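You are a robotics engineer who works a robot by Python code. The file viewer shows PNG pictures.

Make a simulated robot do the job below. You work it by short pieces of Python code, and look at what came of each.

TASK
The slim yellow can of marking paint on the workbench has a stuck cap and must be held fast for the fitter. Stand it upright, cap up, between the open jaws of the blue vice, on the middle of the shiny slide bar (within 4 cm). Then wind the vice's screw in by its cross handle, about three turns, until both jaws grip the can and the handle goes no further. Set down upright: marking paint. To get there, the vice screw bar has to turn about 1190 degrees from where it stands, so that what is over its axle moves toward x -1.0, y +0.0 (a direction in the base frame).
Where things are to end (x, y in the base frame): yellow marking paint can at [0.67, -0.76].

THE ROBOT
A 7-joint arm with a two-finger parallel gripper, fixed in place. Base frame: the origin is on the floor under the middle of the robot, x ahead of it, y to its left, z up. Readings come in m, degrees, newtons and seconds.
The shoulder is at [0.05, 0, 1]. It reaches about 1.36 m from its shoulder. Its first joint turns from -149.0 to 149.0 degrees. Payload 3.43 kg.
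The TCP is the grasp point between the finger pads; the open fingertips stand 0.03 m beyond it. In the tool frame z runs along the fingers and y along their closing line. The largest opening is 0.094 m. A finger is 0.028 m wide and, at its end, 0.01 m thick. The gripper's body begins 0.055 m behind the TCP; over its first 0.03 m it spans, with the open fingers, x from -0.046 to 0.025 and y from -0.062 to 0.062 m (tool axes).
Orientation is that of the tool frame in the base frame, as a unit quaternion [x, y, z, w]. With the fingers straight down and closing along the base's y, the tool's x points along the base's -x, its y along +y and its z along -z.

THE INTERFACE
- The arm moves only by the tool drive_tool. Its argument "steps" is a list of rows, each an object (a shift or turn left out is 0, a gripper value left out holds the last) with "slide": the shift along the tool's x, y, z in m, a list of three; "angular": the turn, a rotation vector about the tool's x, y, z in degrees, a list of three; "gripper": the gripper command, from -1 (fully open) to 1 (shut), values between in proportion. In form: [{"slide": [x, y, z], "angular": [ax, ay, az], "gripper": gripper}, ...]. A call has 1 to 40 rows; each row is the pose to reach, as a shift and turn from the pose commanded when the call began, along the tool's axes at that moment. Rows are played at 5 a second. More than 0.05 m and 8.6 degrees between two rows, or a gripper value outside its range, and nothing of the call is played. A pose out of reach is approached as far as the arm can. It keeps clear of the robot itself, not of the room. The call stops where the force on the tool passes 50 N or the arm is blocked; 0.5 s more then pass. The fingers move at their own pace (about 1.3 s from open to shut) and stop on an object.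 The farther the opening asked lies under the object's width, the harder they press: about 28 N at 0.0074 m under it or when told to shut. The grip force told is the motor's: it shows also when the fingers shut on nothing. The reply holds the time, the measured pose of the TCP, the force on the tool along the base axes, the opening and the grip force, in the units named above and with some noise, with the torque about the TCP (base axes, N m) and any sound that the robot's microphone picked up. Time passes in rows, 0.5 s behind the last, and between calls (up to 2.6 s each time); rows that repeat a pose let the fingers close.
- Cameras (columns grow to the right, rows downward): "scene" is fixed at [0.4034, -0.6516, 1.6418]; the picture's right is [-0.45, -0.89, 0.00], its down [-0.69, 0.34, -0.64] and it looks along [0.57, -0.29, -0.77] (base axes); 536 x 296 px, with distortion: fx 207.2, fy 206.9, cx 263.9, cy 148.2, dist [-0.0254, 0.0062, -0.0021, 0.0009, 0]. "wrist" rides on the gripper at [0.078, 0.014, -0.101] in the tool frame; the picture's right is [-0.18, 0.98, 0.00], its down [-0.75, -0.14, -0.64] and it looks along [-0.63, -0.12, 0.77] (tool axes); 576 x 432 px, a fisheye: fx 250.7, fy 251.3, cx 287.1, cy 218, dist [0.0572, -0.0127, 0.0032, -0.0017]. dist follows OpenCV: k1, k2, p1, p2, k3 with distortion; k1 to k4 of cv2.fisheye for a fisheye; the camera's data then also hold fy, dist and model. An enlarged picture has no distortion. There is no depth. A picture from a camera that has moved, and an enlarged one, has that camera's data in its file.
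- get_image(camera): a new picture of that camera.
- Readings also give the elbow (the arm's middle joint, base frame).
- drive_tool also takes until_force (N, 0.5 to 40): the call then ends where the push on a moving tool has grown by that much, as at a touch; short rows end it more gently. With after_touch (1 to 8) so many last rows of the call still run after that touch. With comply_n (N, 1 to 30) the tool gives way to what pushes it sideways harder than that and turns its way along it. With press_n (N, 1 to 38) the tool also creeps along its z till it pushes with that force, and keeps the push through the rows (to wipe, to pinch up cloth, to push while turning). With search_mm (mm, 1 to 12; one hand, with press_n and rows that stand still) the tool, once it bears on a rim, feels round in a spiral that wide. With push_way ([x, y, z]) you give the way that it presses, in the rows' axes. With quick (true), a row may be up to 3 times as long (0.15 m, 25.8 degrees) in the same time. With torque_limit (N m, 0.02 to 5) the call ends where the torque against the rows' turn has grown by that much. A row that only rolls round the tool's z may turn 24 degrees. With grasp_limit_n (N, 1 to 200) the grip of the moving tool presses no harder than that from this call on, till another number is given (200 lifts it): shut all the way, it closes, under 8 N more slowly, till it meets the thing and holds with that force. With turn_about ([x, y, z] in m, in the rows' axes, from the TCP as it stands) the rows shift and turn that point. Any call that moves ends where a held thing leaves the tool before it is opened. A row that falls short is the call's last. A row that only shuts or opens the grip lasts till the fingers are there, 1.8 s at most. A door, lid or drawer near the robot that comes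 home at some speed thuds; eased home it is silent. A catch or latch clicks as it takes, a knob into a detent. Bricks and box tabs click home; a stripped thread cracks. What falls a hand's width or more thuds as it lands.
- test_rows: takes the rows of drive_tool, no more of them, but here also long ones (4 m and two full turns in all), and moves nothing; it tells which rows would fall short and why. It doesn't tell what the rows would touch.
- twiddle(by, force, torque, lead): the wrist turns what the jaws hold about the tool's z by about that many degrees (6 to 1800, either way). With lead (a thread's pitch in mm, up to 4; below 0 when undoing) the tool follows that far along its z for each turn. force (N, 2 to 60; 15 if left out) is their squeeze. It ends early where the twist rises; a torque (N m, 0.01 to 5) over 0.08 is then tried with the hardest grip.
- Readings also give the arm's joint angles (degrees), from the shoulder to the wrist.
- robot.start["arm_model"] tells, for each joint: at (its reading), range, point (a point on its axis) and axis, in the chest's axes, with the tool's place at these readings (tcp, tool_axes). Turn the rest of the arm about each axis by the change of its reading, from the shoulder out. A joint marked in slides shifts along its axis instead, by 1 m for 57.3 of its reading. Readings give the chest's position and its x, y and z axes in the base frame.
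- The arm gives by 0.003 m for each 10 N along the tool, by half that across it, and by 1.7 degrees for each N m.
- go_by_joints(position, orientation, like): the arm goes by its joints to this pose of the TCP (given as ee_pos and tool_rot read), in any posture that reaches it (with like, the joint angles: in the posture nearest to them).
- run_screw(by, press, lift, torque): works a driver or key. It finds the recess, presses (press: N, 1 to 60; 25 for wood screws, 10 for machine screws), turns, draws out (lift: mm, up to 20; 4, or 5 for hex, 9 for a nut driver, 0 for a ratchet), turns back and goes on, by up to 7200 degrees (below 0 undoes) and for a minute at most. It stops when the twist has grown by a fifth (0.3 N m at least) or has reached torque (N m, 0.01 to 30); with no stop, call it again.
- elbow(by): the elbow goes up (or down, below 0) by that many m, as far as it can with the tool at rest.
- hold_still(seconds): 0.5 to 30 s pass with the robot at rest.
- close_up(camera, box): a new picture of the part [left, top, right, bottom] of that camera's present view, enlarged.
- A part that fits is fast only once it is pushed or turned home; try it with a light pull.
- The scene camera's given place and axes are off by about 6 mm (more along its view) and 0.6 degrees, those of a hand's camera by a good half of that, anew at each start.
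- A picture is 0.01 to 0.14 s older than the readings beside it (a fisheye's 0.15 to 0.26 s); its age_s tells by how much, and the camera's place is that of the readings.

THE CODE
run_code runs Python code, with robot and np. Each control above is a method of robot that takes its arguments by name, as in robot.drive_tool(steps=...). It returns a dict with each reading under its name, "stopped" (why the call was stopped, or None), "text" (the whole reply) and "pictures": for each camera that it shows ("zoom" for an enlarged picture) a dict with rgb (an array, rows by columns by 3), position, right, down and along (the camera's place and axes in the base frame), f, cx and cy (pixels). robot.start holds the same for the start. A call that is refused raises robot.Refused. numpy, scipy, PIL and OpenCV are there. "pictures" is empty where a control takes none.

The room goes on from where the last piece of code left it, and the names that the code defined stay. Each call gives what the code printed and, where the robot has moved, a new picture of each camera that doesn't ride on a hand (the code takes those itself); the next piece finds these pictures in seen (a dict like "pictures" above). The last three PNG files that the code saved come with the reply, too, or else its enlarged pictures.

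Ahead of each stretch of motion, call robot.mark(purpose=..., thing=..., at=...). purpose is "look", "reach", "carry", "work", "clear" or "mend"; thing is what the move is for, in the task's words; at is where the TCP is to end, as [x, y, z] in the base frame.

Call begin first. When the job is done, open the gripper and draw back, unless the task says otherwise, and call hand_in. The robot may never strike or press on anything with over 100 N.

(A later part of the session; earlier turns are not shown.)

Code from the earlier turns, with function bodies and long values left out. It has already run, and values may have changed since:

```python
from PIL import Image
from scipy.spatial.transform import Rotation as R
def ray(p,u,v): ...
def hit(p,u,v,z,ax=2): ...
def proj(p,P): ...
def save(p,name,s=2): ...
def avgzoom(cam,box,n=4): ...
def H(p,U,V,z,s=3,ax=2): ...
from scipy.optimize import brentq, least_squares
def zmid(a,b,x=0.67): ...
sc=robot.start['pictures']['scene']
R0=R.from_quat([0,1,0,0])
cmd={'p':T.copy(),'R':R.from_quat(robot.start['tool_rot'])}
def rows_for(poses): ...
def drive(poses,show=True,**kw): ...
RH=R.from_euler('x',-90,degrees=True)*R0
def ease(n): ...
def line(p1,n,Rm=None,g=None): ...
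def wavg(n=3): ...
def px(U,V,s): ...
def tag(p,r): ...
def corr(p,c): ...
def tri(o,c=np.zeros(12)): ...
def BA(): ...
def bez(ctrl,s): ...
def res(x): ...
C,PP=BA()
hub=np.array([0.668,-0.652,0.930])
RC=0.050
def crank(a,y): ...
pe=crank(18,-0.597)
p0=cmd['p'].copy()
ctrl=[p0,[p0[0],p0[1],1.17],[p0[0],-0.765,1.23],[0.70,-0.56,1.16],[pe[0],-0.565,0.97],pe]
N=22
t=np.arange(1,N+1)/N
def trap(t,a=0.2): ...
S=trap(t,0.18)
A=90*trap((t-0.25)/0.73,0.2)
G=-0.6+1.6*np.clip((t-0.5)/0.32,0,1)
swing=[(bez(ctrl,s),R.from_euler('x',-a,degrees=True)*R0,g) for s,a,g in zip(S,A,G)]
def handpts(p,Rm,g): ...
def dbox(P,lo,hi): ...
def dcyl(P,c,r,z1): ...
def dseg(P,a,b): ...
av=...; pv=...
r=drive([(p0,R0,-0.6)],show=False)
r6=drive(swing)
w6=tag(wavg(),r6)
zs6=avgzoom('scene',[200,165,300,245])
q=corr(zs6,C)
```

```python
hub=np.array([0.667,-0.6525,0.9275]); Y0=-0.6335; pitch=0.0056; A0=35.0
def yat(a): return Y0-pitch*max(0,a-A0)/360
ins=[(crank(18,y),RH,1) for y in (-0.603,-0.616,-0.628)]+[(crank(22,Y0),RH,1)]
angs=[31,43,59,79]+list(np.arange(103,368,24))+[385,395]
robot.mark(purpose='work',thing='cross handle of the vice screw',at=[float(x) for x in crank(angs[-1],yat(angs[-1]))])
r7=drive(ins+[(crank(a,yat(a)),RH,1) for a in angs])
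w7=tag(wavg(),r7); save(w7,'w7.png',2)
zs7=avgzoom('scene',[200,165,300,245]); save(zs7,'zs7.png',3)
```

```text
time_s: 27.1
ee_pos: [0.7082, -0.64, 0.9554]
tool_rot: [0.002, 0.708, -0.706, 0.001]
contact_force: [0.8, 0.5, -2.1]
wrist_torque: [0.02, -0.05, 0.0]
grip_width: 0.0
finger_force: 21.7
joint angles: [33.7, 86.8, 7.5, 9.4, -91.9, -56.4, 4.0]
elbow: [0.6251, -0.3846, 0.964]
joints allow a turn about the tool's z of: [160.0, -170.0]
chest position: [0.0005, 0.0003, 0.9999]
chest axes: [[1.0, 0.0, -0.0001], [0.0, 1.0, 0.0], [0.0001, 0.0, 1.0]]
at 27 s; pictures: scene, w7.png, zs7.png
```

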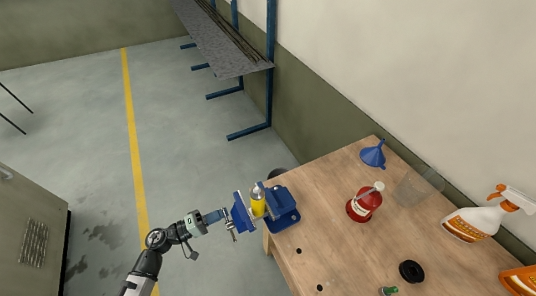

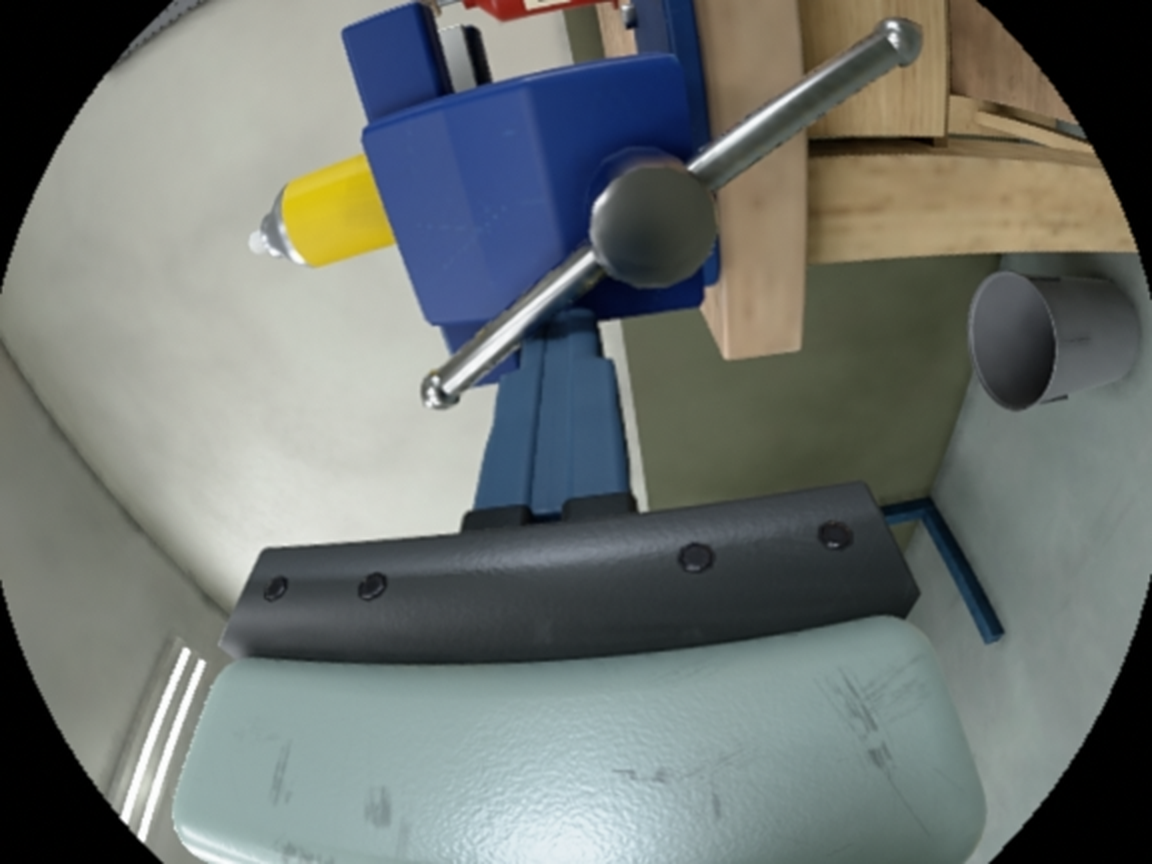

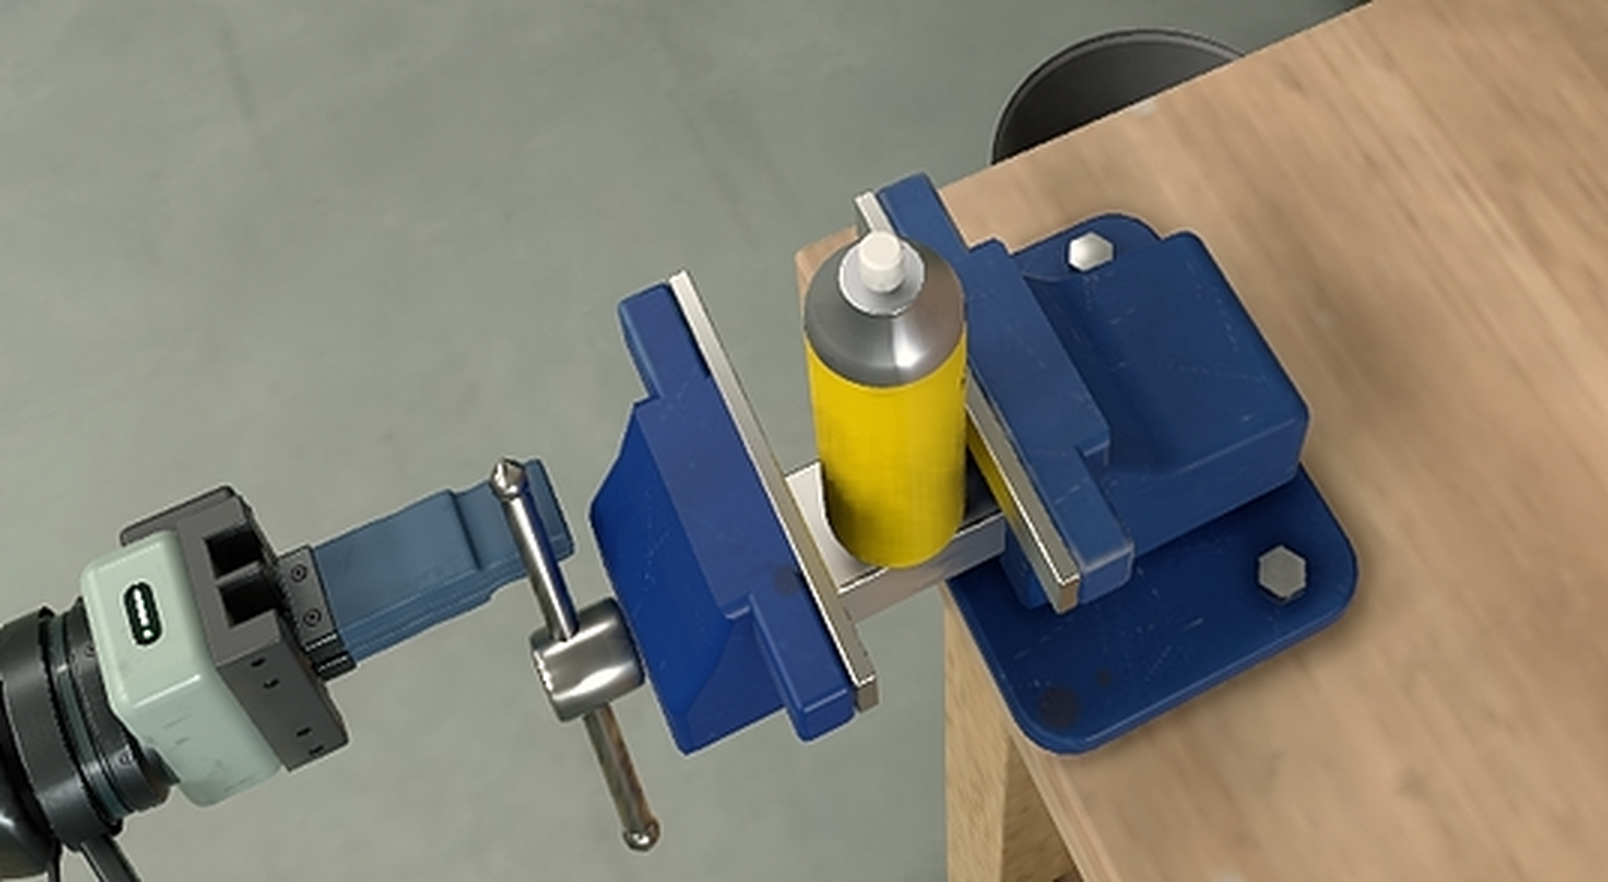

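```python
q6=corr(zs6,C); q7=corr(zs7,C); zj=1.0058
a=H(q6,856,685,zj); b=H(q7,875,675,zj); a2=H(q6,667,279,zj); b2=H(q7,685,270,zj); f=H(q7,1059,583,zj)
print(a,b,a2,b2,f,'gap',b[1]-f[1])
print('nozzle',H(q6,869,254,1.11),H(q7,880,249,1.11))
pm=(a[1]-b[1]+a2[1]-b2[1])/2; print('pitch',pm)
assert 0.0052<pm<0.0068 and b[1]-f[1]>0.058
pitch=0.006
angs=[404,422]+list(np.arange(446,1155,25.25))+[1168,1175]
robot.mark(purpose='work',thing='cross handle of the vice screw',at=[float(x) for x in crank(angs[-1],yat(angs[-1]))])
r8=drive([(crank(a,yat(a)),RH,1) for a in angs])
w8=tag(wavg(),r8); save(w8,'w8.png',2)
zs8=avgzoom('scene',[200,165,300,245]); save(zs8,'zs8.png',3)
```

```text
[ 0.5978 -0.7259  1.0058] [ 0.598  -0.7318  1.0058] [ 0.7391 -0.7251  1.0058] [ 0.7395 -0.7314  1.0058] [ 0.5982 -0.7901  1.0058] gap 0.05832656129981717
nozzle [ 0.6646 -0.765   1.11  ] [ 0.6646 -0.7683  1.11  ]
pitch 0.006088056659837193
time_s: 34.2
ee_pos: [0.6632, -0.6526, 0.9777]
tool_rot: [0.0, -0.707, 0.707, -0.001]
contact_force: [1.1, -1.5, 2.1]
wrist_torque: [-0.02, 0.0, 0.03]
grip_width: 0.0
finger_force: 22.1
joint angles: [36.4, 88.2, 6.7, 8.3, -91.5, -53.4, 2.4]
elbow: [0.5817, -0.394, 0.9817]
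joints allow a turn about the tool's z of: [170.0, -170.0]
chest position: [0.0004, 0.0003, 0.9999]
chest axes: [[1.0, 0.0, 0.0], [0.0, 1.0, 0.0], [0.0, 0.0, 1.0]]
at 34 s; pictures: scene, w8.png, zs8.png
```

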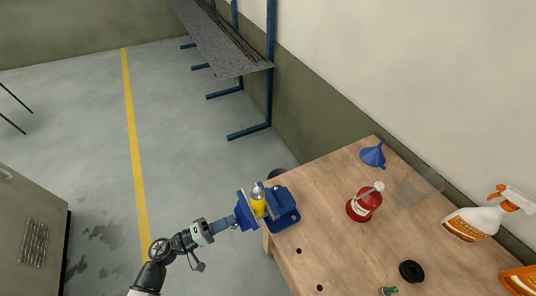

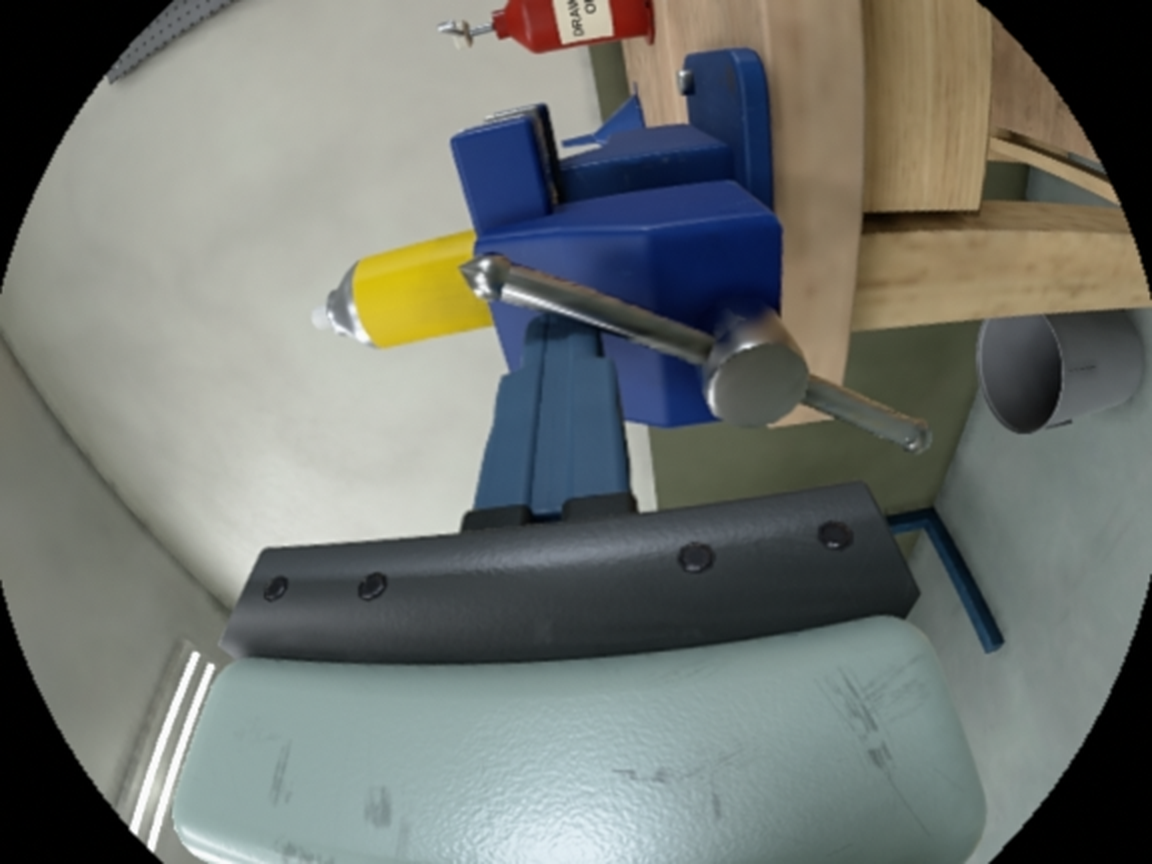

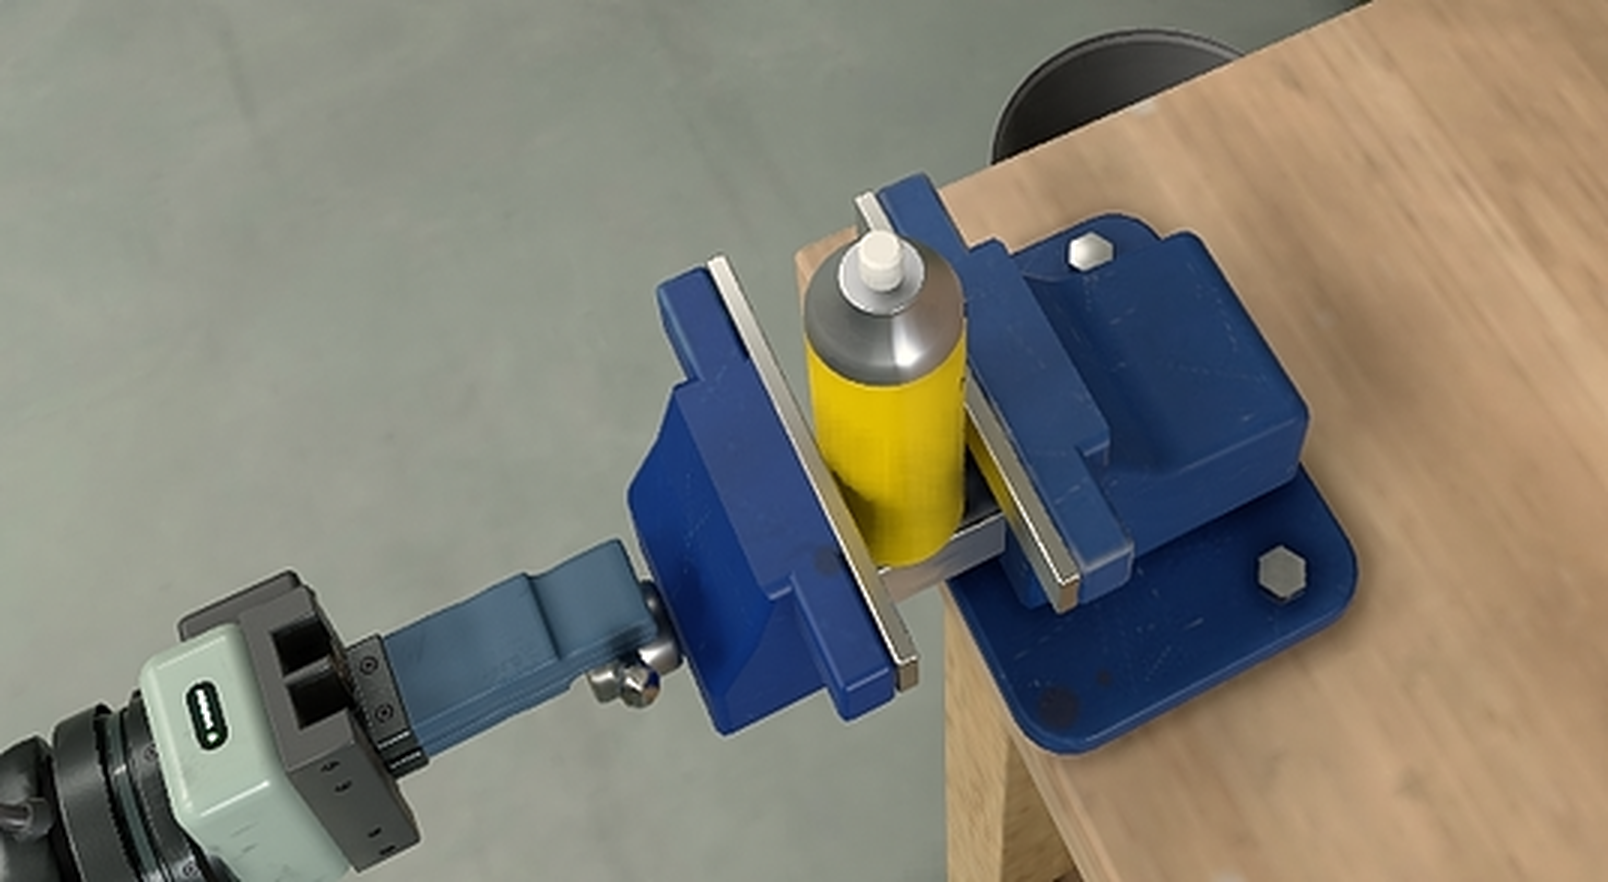

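```python
angs=list(np.arange(1180,1221,5.0))+list(np.arange(1223.5,1325,3.5))
print(len(angs))
robot.mark(purpose='work',thing='cross handle of the vice screw',at=[float(x) for x in crank(1238,yat(1238))])
r9=drive([(crank(a,yat(a)),RH,1) for a in angs],until_force=20)
def fang(r): 
    p=r['ee_pos']; return np.degrees(np.arctan2(p[2]-hub[2],p[0]-hub[0]))%360
print('finger angle',fang(r9)+1080)
w9=tag(wavg(),r9); save(w9,'w9.png',2)
zs9=avgzoom('scene',[200,165,300,245]); save(zs9,'zs9.png',3)
```

```text
38
time_s: 39.2
ee_pos: [0.6202, -0.6538, 0.9344]
tool_rot: [-0.001, -0.703, 0.712, -0.004]
contact_force: [3.7, 0.4, 6.9]
wrist_torque: [-0.16, -0.11, 0.09]
grip_width: 0.0
finger_force: 21.7
joint angles: [38.6, 84.6, 5.9, 7.4, -95.3, -51.5, 8.0]
elbow: [0.5399, -0.3928, 0.9411]
joints allow a turn about the tool's z of: [160.0, -180.0]
chest position: [0.0004, 0.0005, 0.9999]
chest axes: [[1.0, 0.0, 0.0001], [0.0, 1.0, -0.0002], [-0.0001, 0.0002, 1.0]]
stopped in row 22: the force on the tool changed by as much as was asked; the commanded pose now lies on the row's line, as far along as the tool got
finger angle 1251.6129676213404
at 39 s; pictures: scene, w9.png, zs9.png
```

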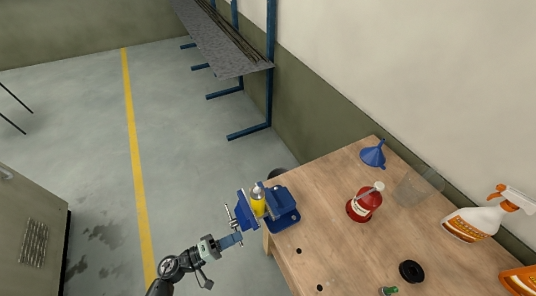

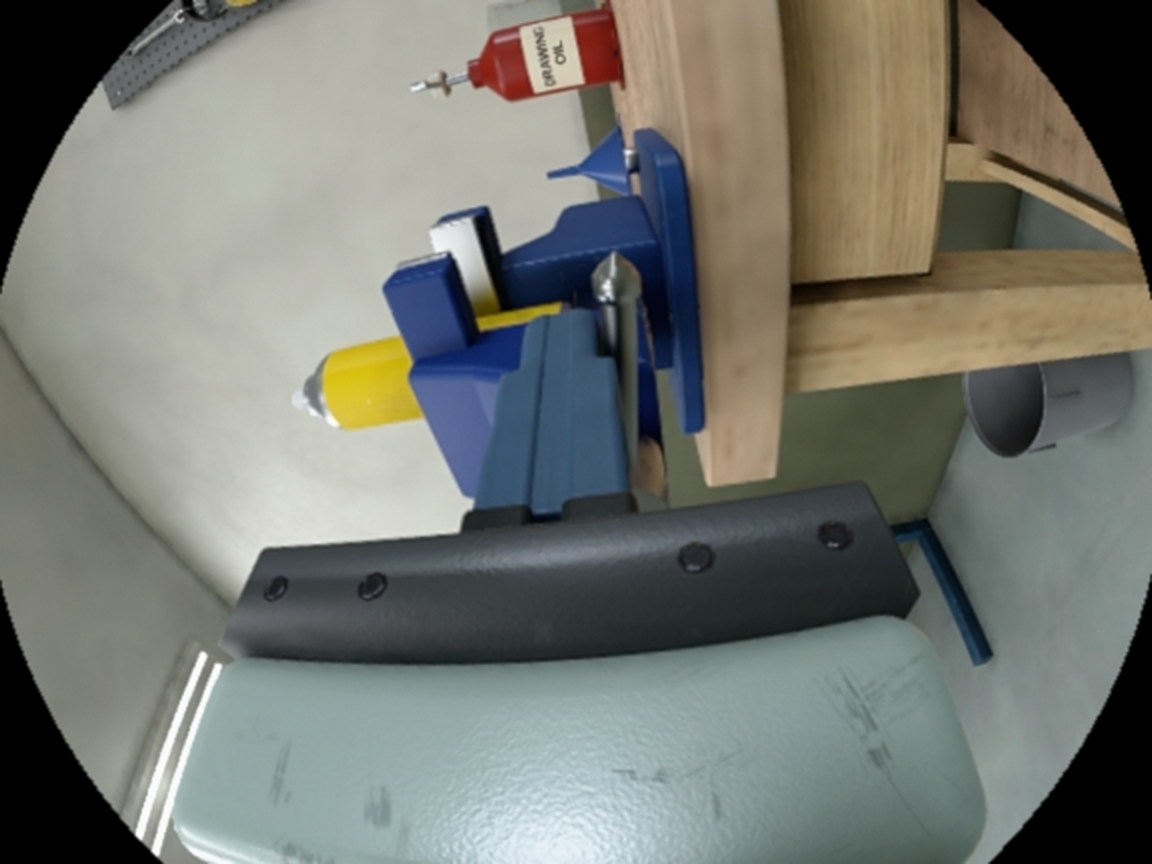

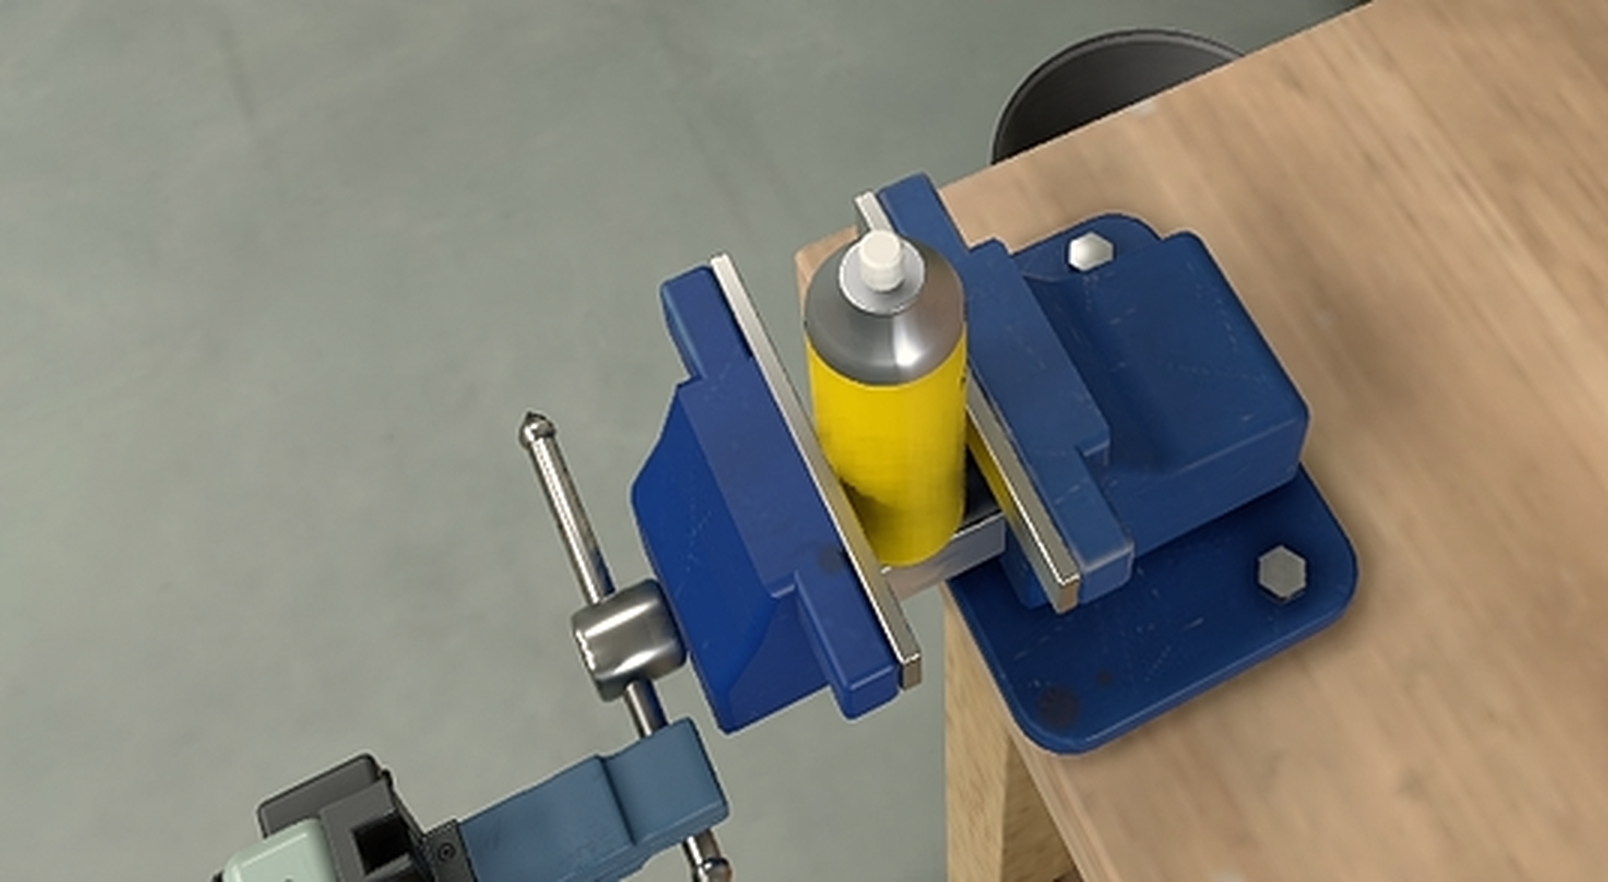

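```python
cmd['R']=RH
p=cmd['p'].copy()
d=[(0.0003,0,0.002,1),(0.0008,0.001,0.005,1),(0.001,0.008,0.008,1),(0.001,0.022,0.011,1),(0.001,0.042,0.015,0.6),(0.001,0.064,0.019,0.2),(0.001,0.086,0.023,-0.2),(0.001,0.104,0.027,-0.6),(0.001,0.116,0.029,-1),(0.001,0.12,0.03,-1)]
robot.mark(purpose='clear',thing='cross handle of the vice screw',at=[float(x) for x in p+d[-1][:3]])
r10=drive([(p+np.array(x[:3]),RH,x[3]) for x in d])
w10=tag(wavg(),r10); save(w10,'w10.png',2)
zs10=avgzoom('scene',[200,172,300,252]); save(zs10,'zs10.png',3)
```

```text
time_s: 41.4
ee_pos: [0.6177, -0.5344, 0.9619]
tool_rot: [-0.001, -0.707, 0.707, -0.004]
contact_force: [-0.3, 0.3, -0.3]
wrist_torque: [0.03, 0.01, 0.03]
grip_width: 0.0935
finger_force: 0.1
joint angles: [30.5, 86.7, 3.8, 5.3, -92.0, -59.4, 4.2]
elbow: [0.5289, -0.2829, 0.9677]
joints allow a turn about the tool's z of: [160.0, -170.0]
chest position: [0.0004, 0.0003, 0.9999]
chest axes: [[1.0, 0.0, 0.0], [0.0, 1.0, 0.0], [0.0, 0.0, 1.0]]
at 41 s; pictures: scene, w10.png, zs10.png
```

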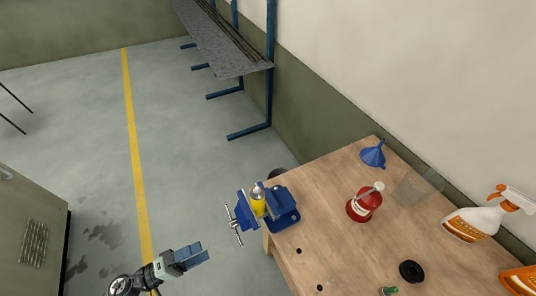

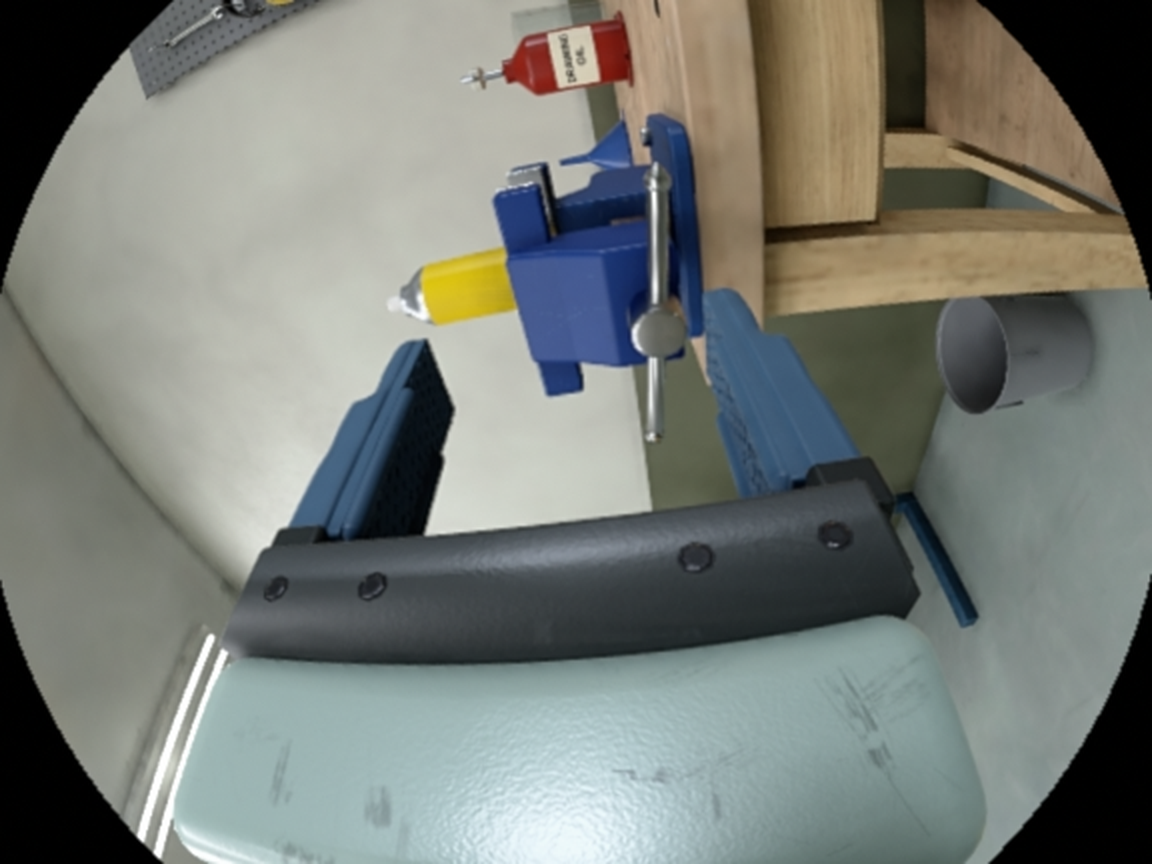

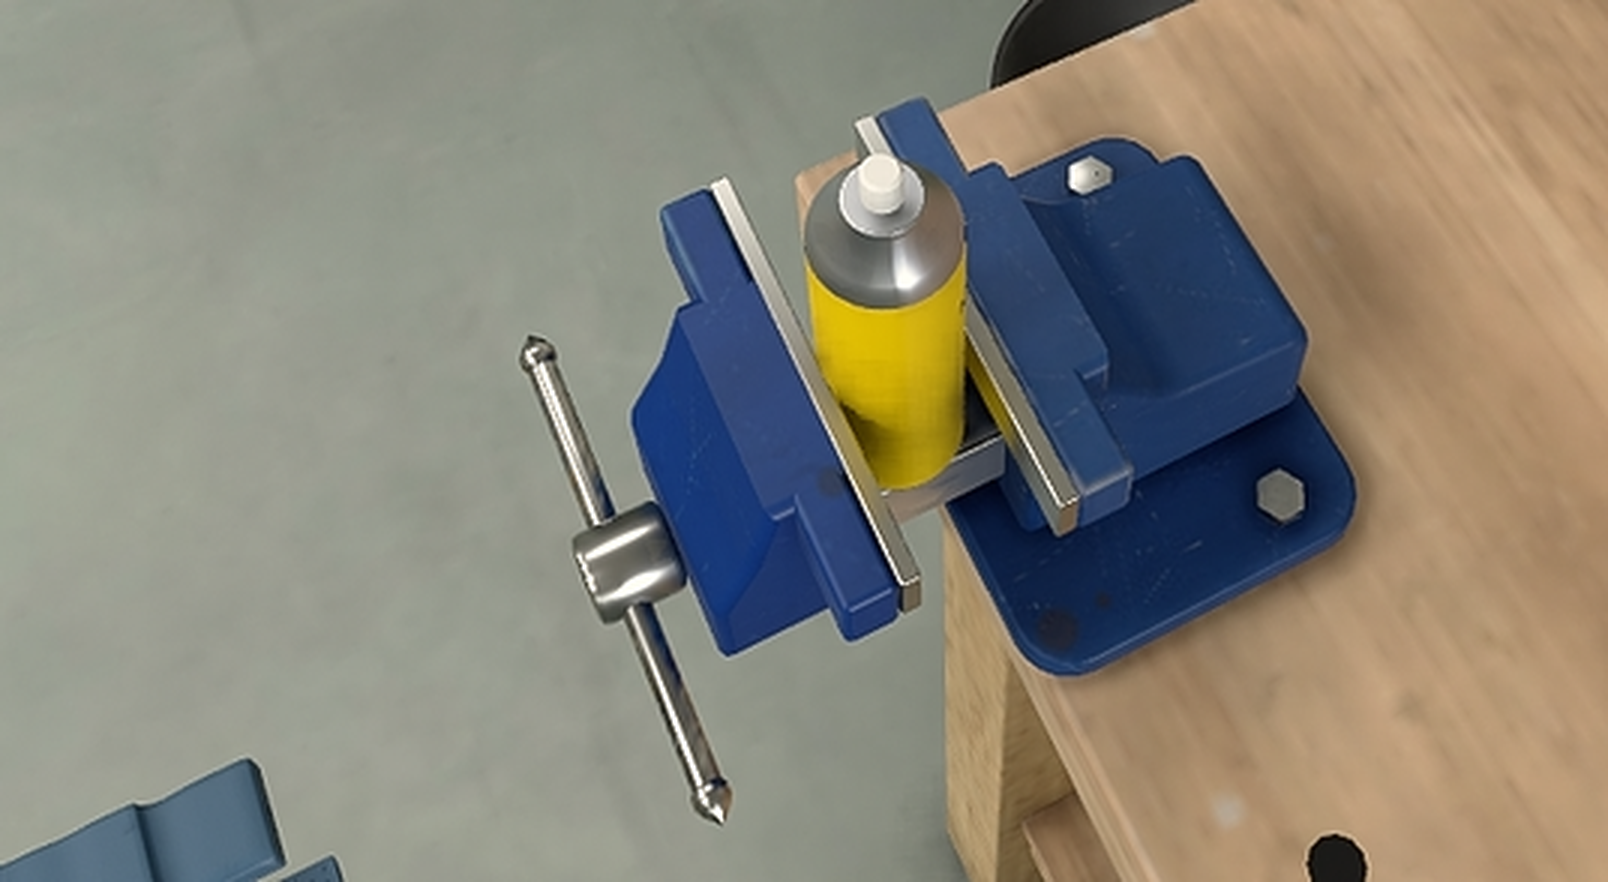

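```python
q=corr(w10,C)
a=H(q,657,180,-0.6727,s=2,ax=1); b=H(q,654,435,-0.6727,s=2,ax=1)
phi=np.degrees(np.arctan2((a-b)[2],(a-b)[0]))%360; print('handle turned',phi+1080-60.6)
q=corr(zs10,C); q9=corr(zs9,C)
print('ball before/after',H(q9,537,432,0.94),H(q,538,356,0.94))
print('gap',H(q,918,576,1.0058)[1]-H(q,1058,506,1.0058)[1])
print('nozzle',tri([(zs10,px(880,172,3)),(w10,px(390,304,2))],C))
P=np.array([H(q,*u,0.944) for u in [(885,489),(905,489),(930,482),(950,465)]])
print('base',least_squares(lambda x:np.hypot(*(P[:,:2]-x).T)-0.0225,[0.667,-0.768]).x)
s1=robot.get_image(camera='scene')['pictures']['scene']
im=np.vstack([sc['rgb'][120:,200:],s1['rgb'][120:,200:]]); Image.fromarray(im).resize((1008,1056),Image.LANCZOS).save('cmp.png')
```

```text
handle turned 1205.776702748732
ball before/after [ 0.7419 -0.6725  0.94  ] [ 0.7417 -0.6724  0.94  ]
gap 0.044783060101788896
nozzle [ 0.6658 -0.768   1.11  ]
base [ 0.6663 -0.7691]
at 41 s; pictures: cmp.png
```

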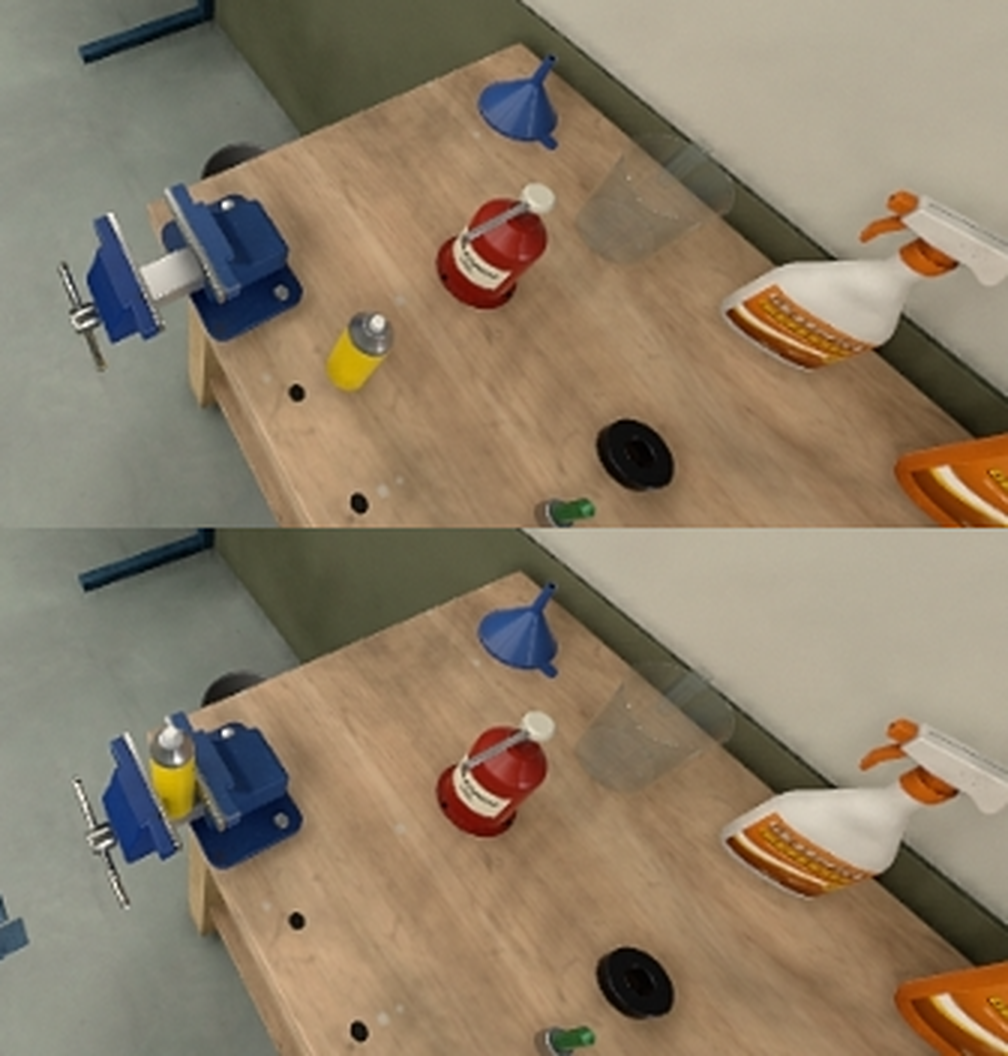

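Request:
hand_in()

```text
Handed in.
```

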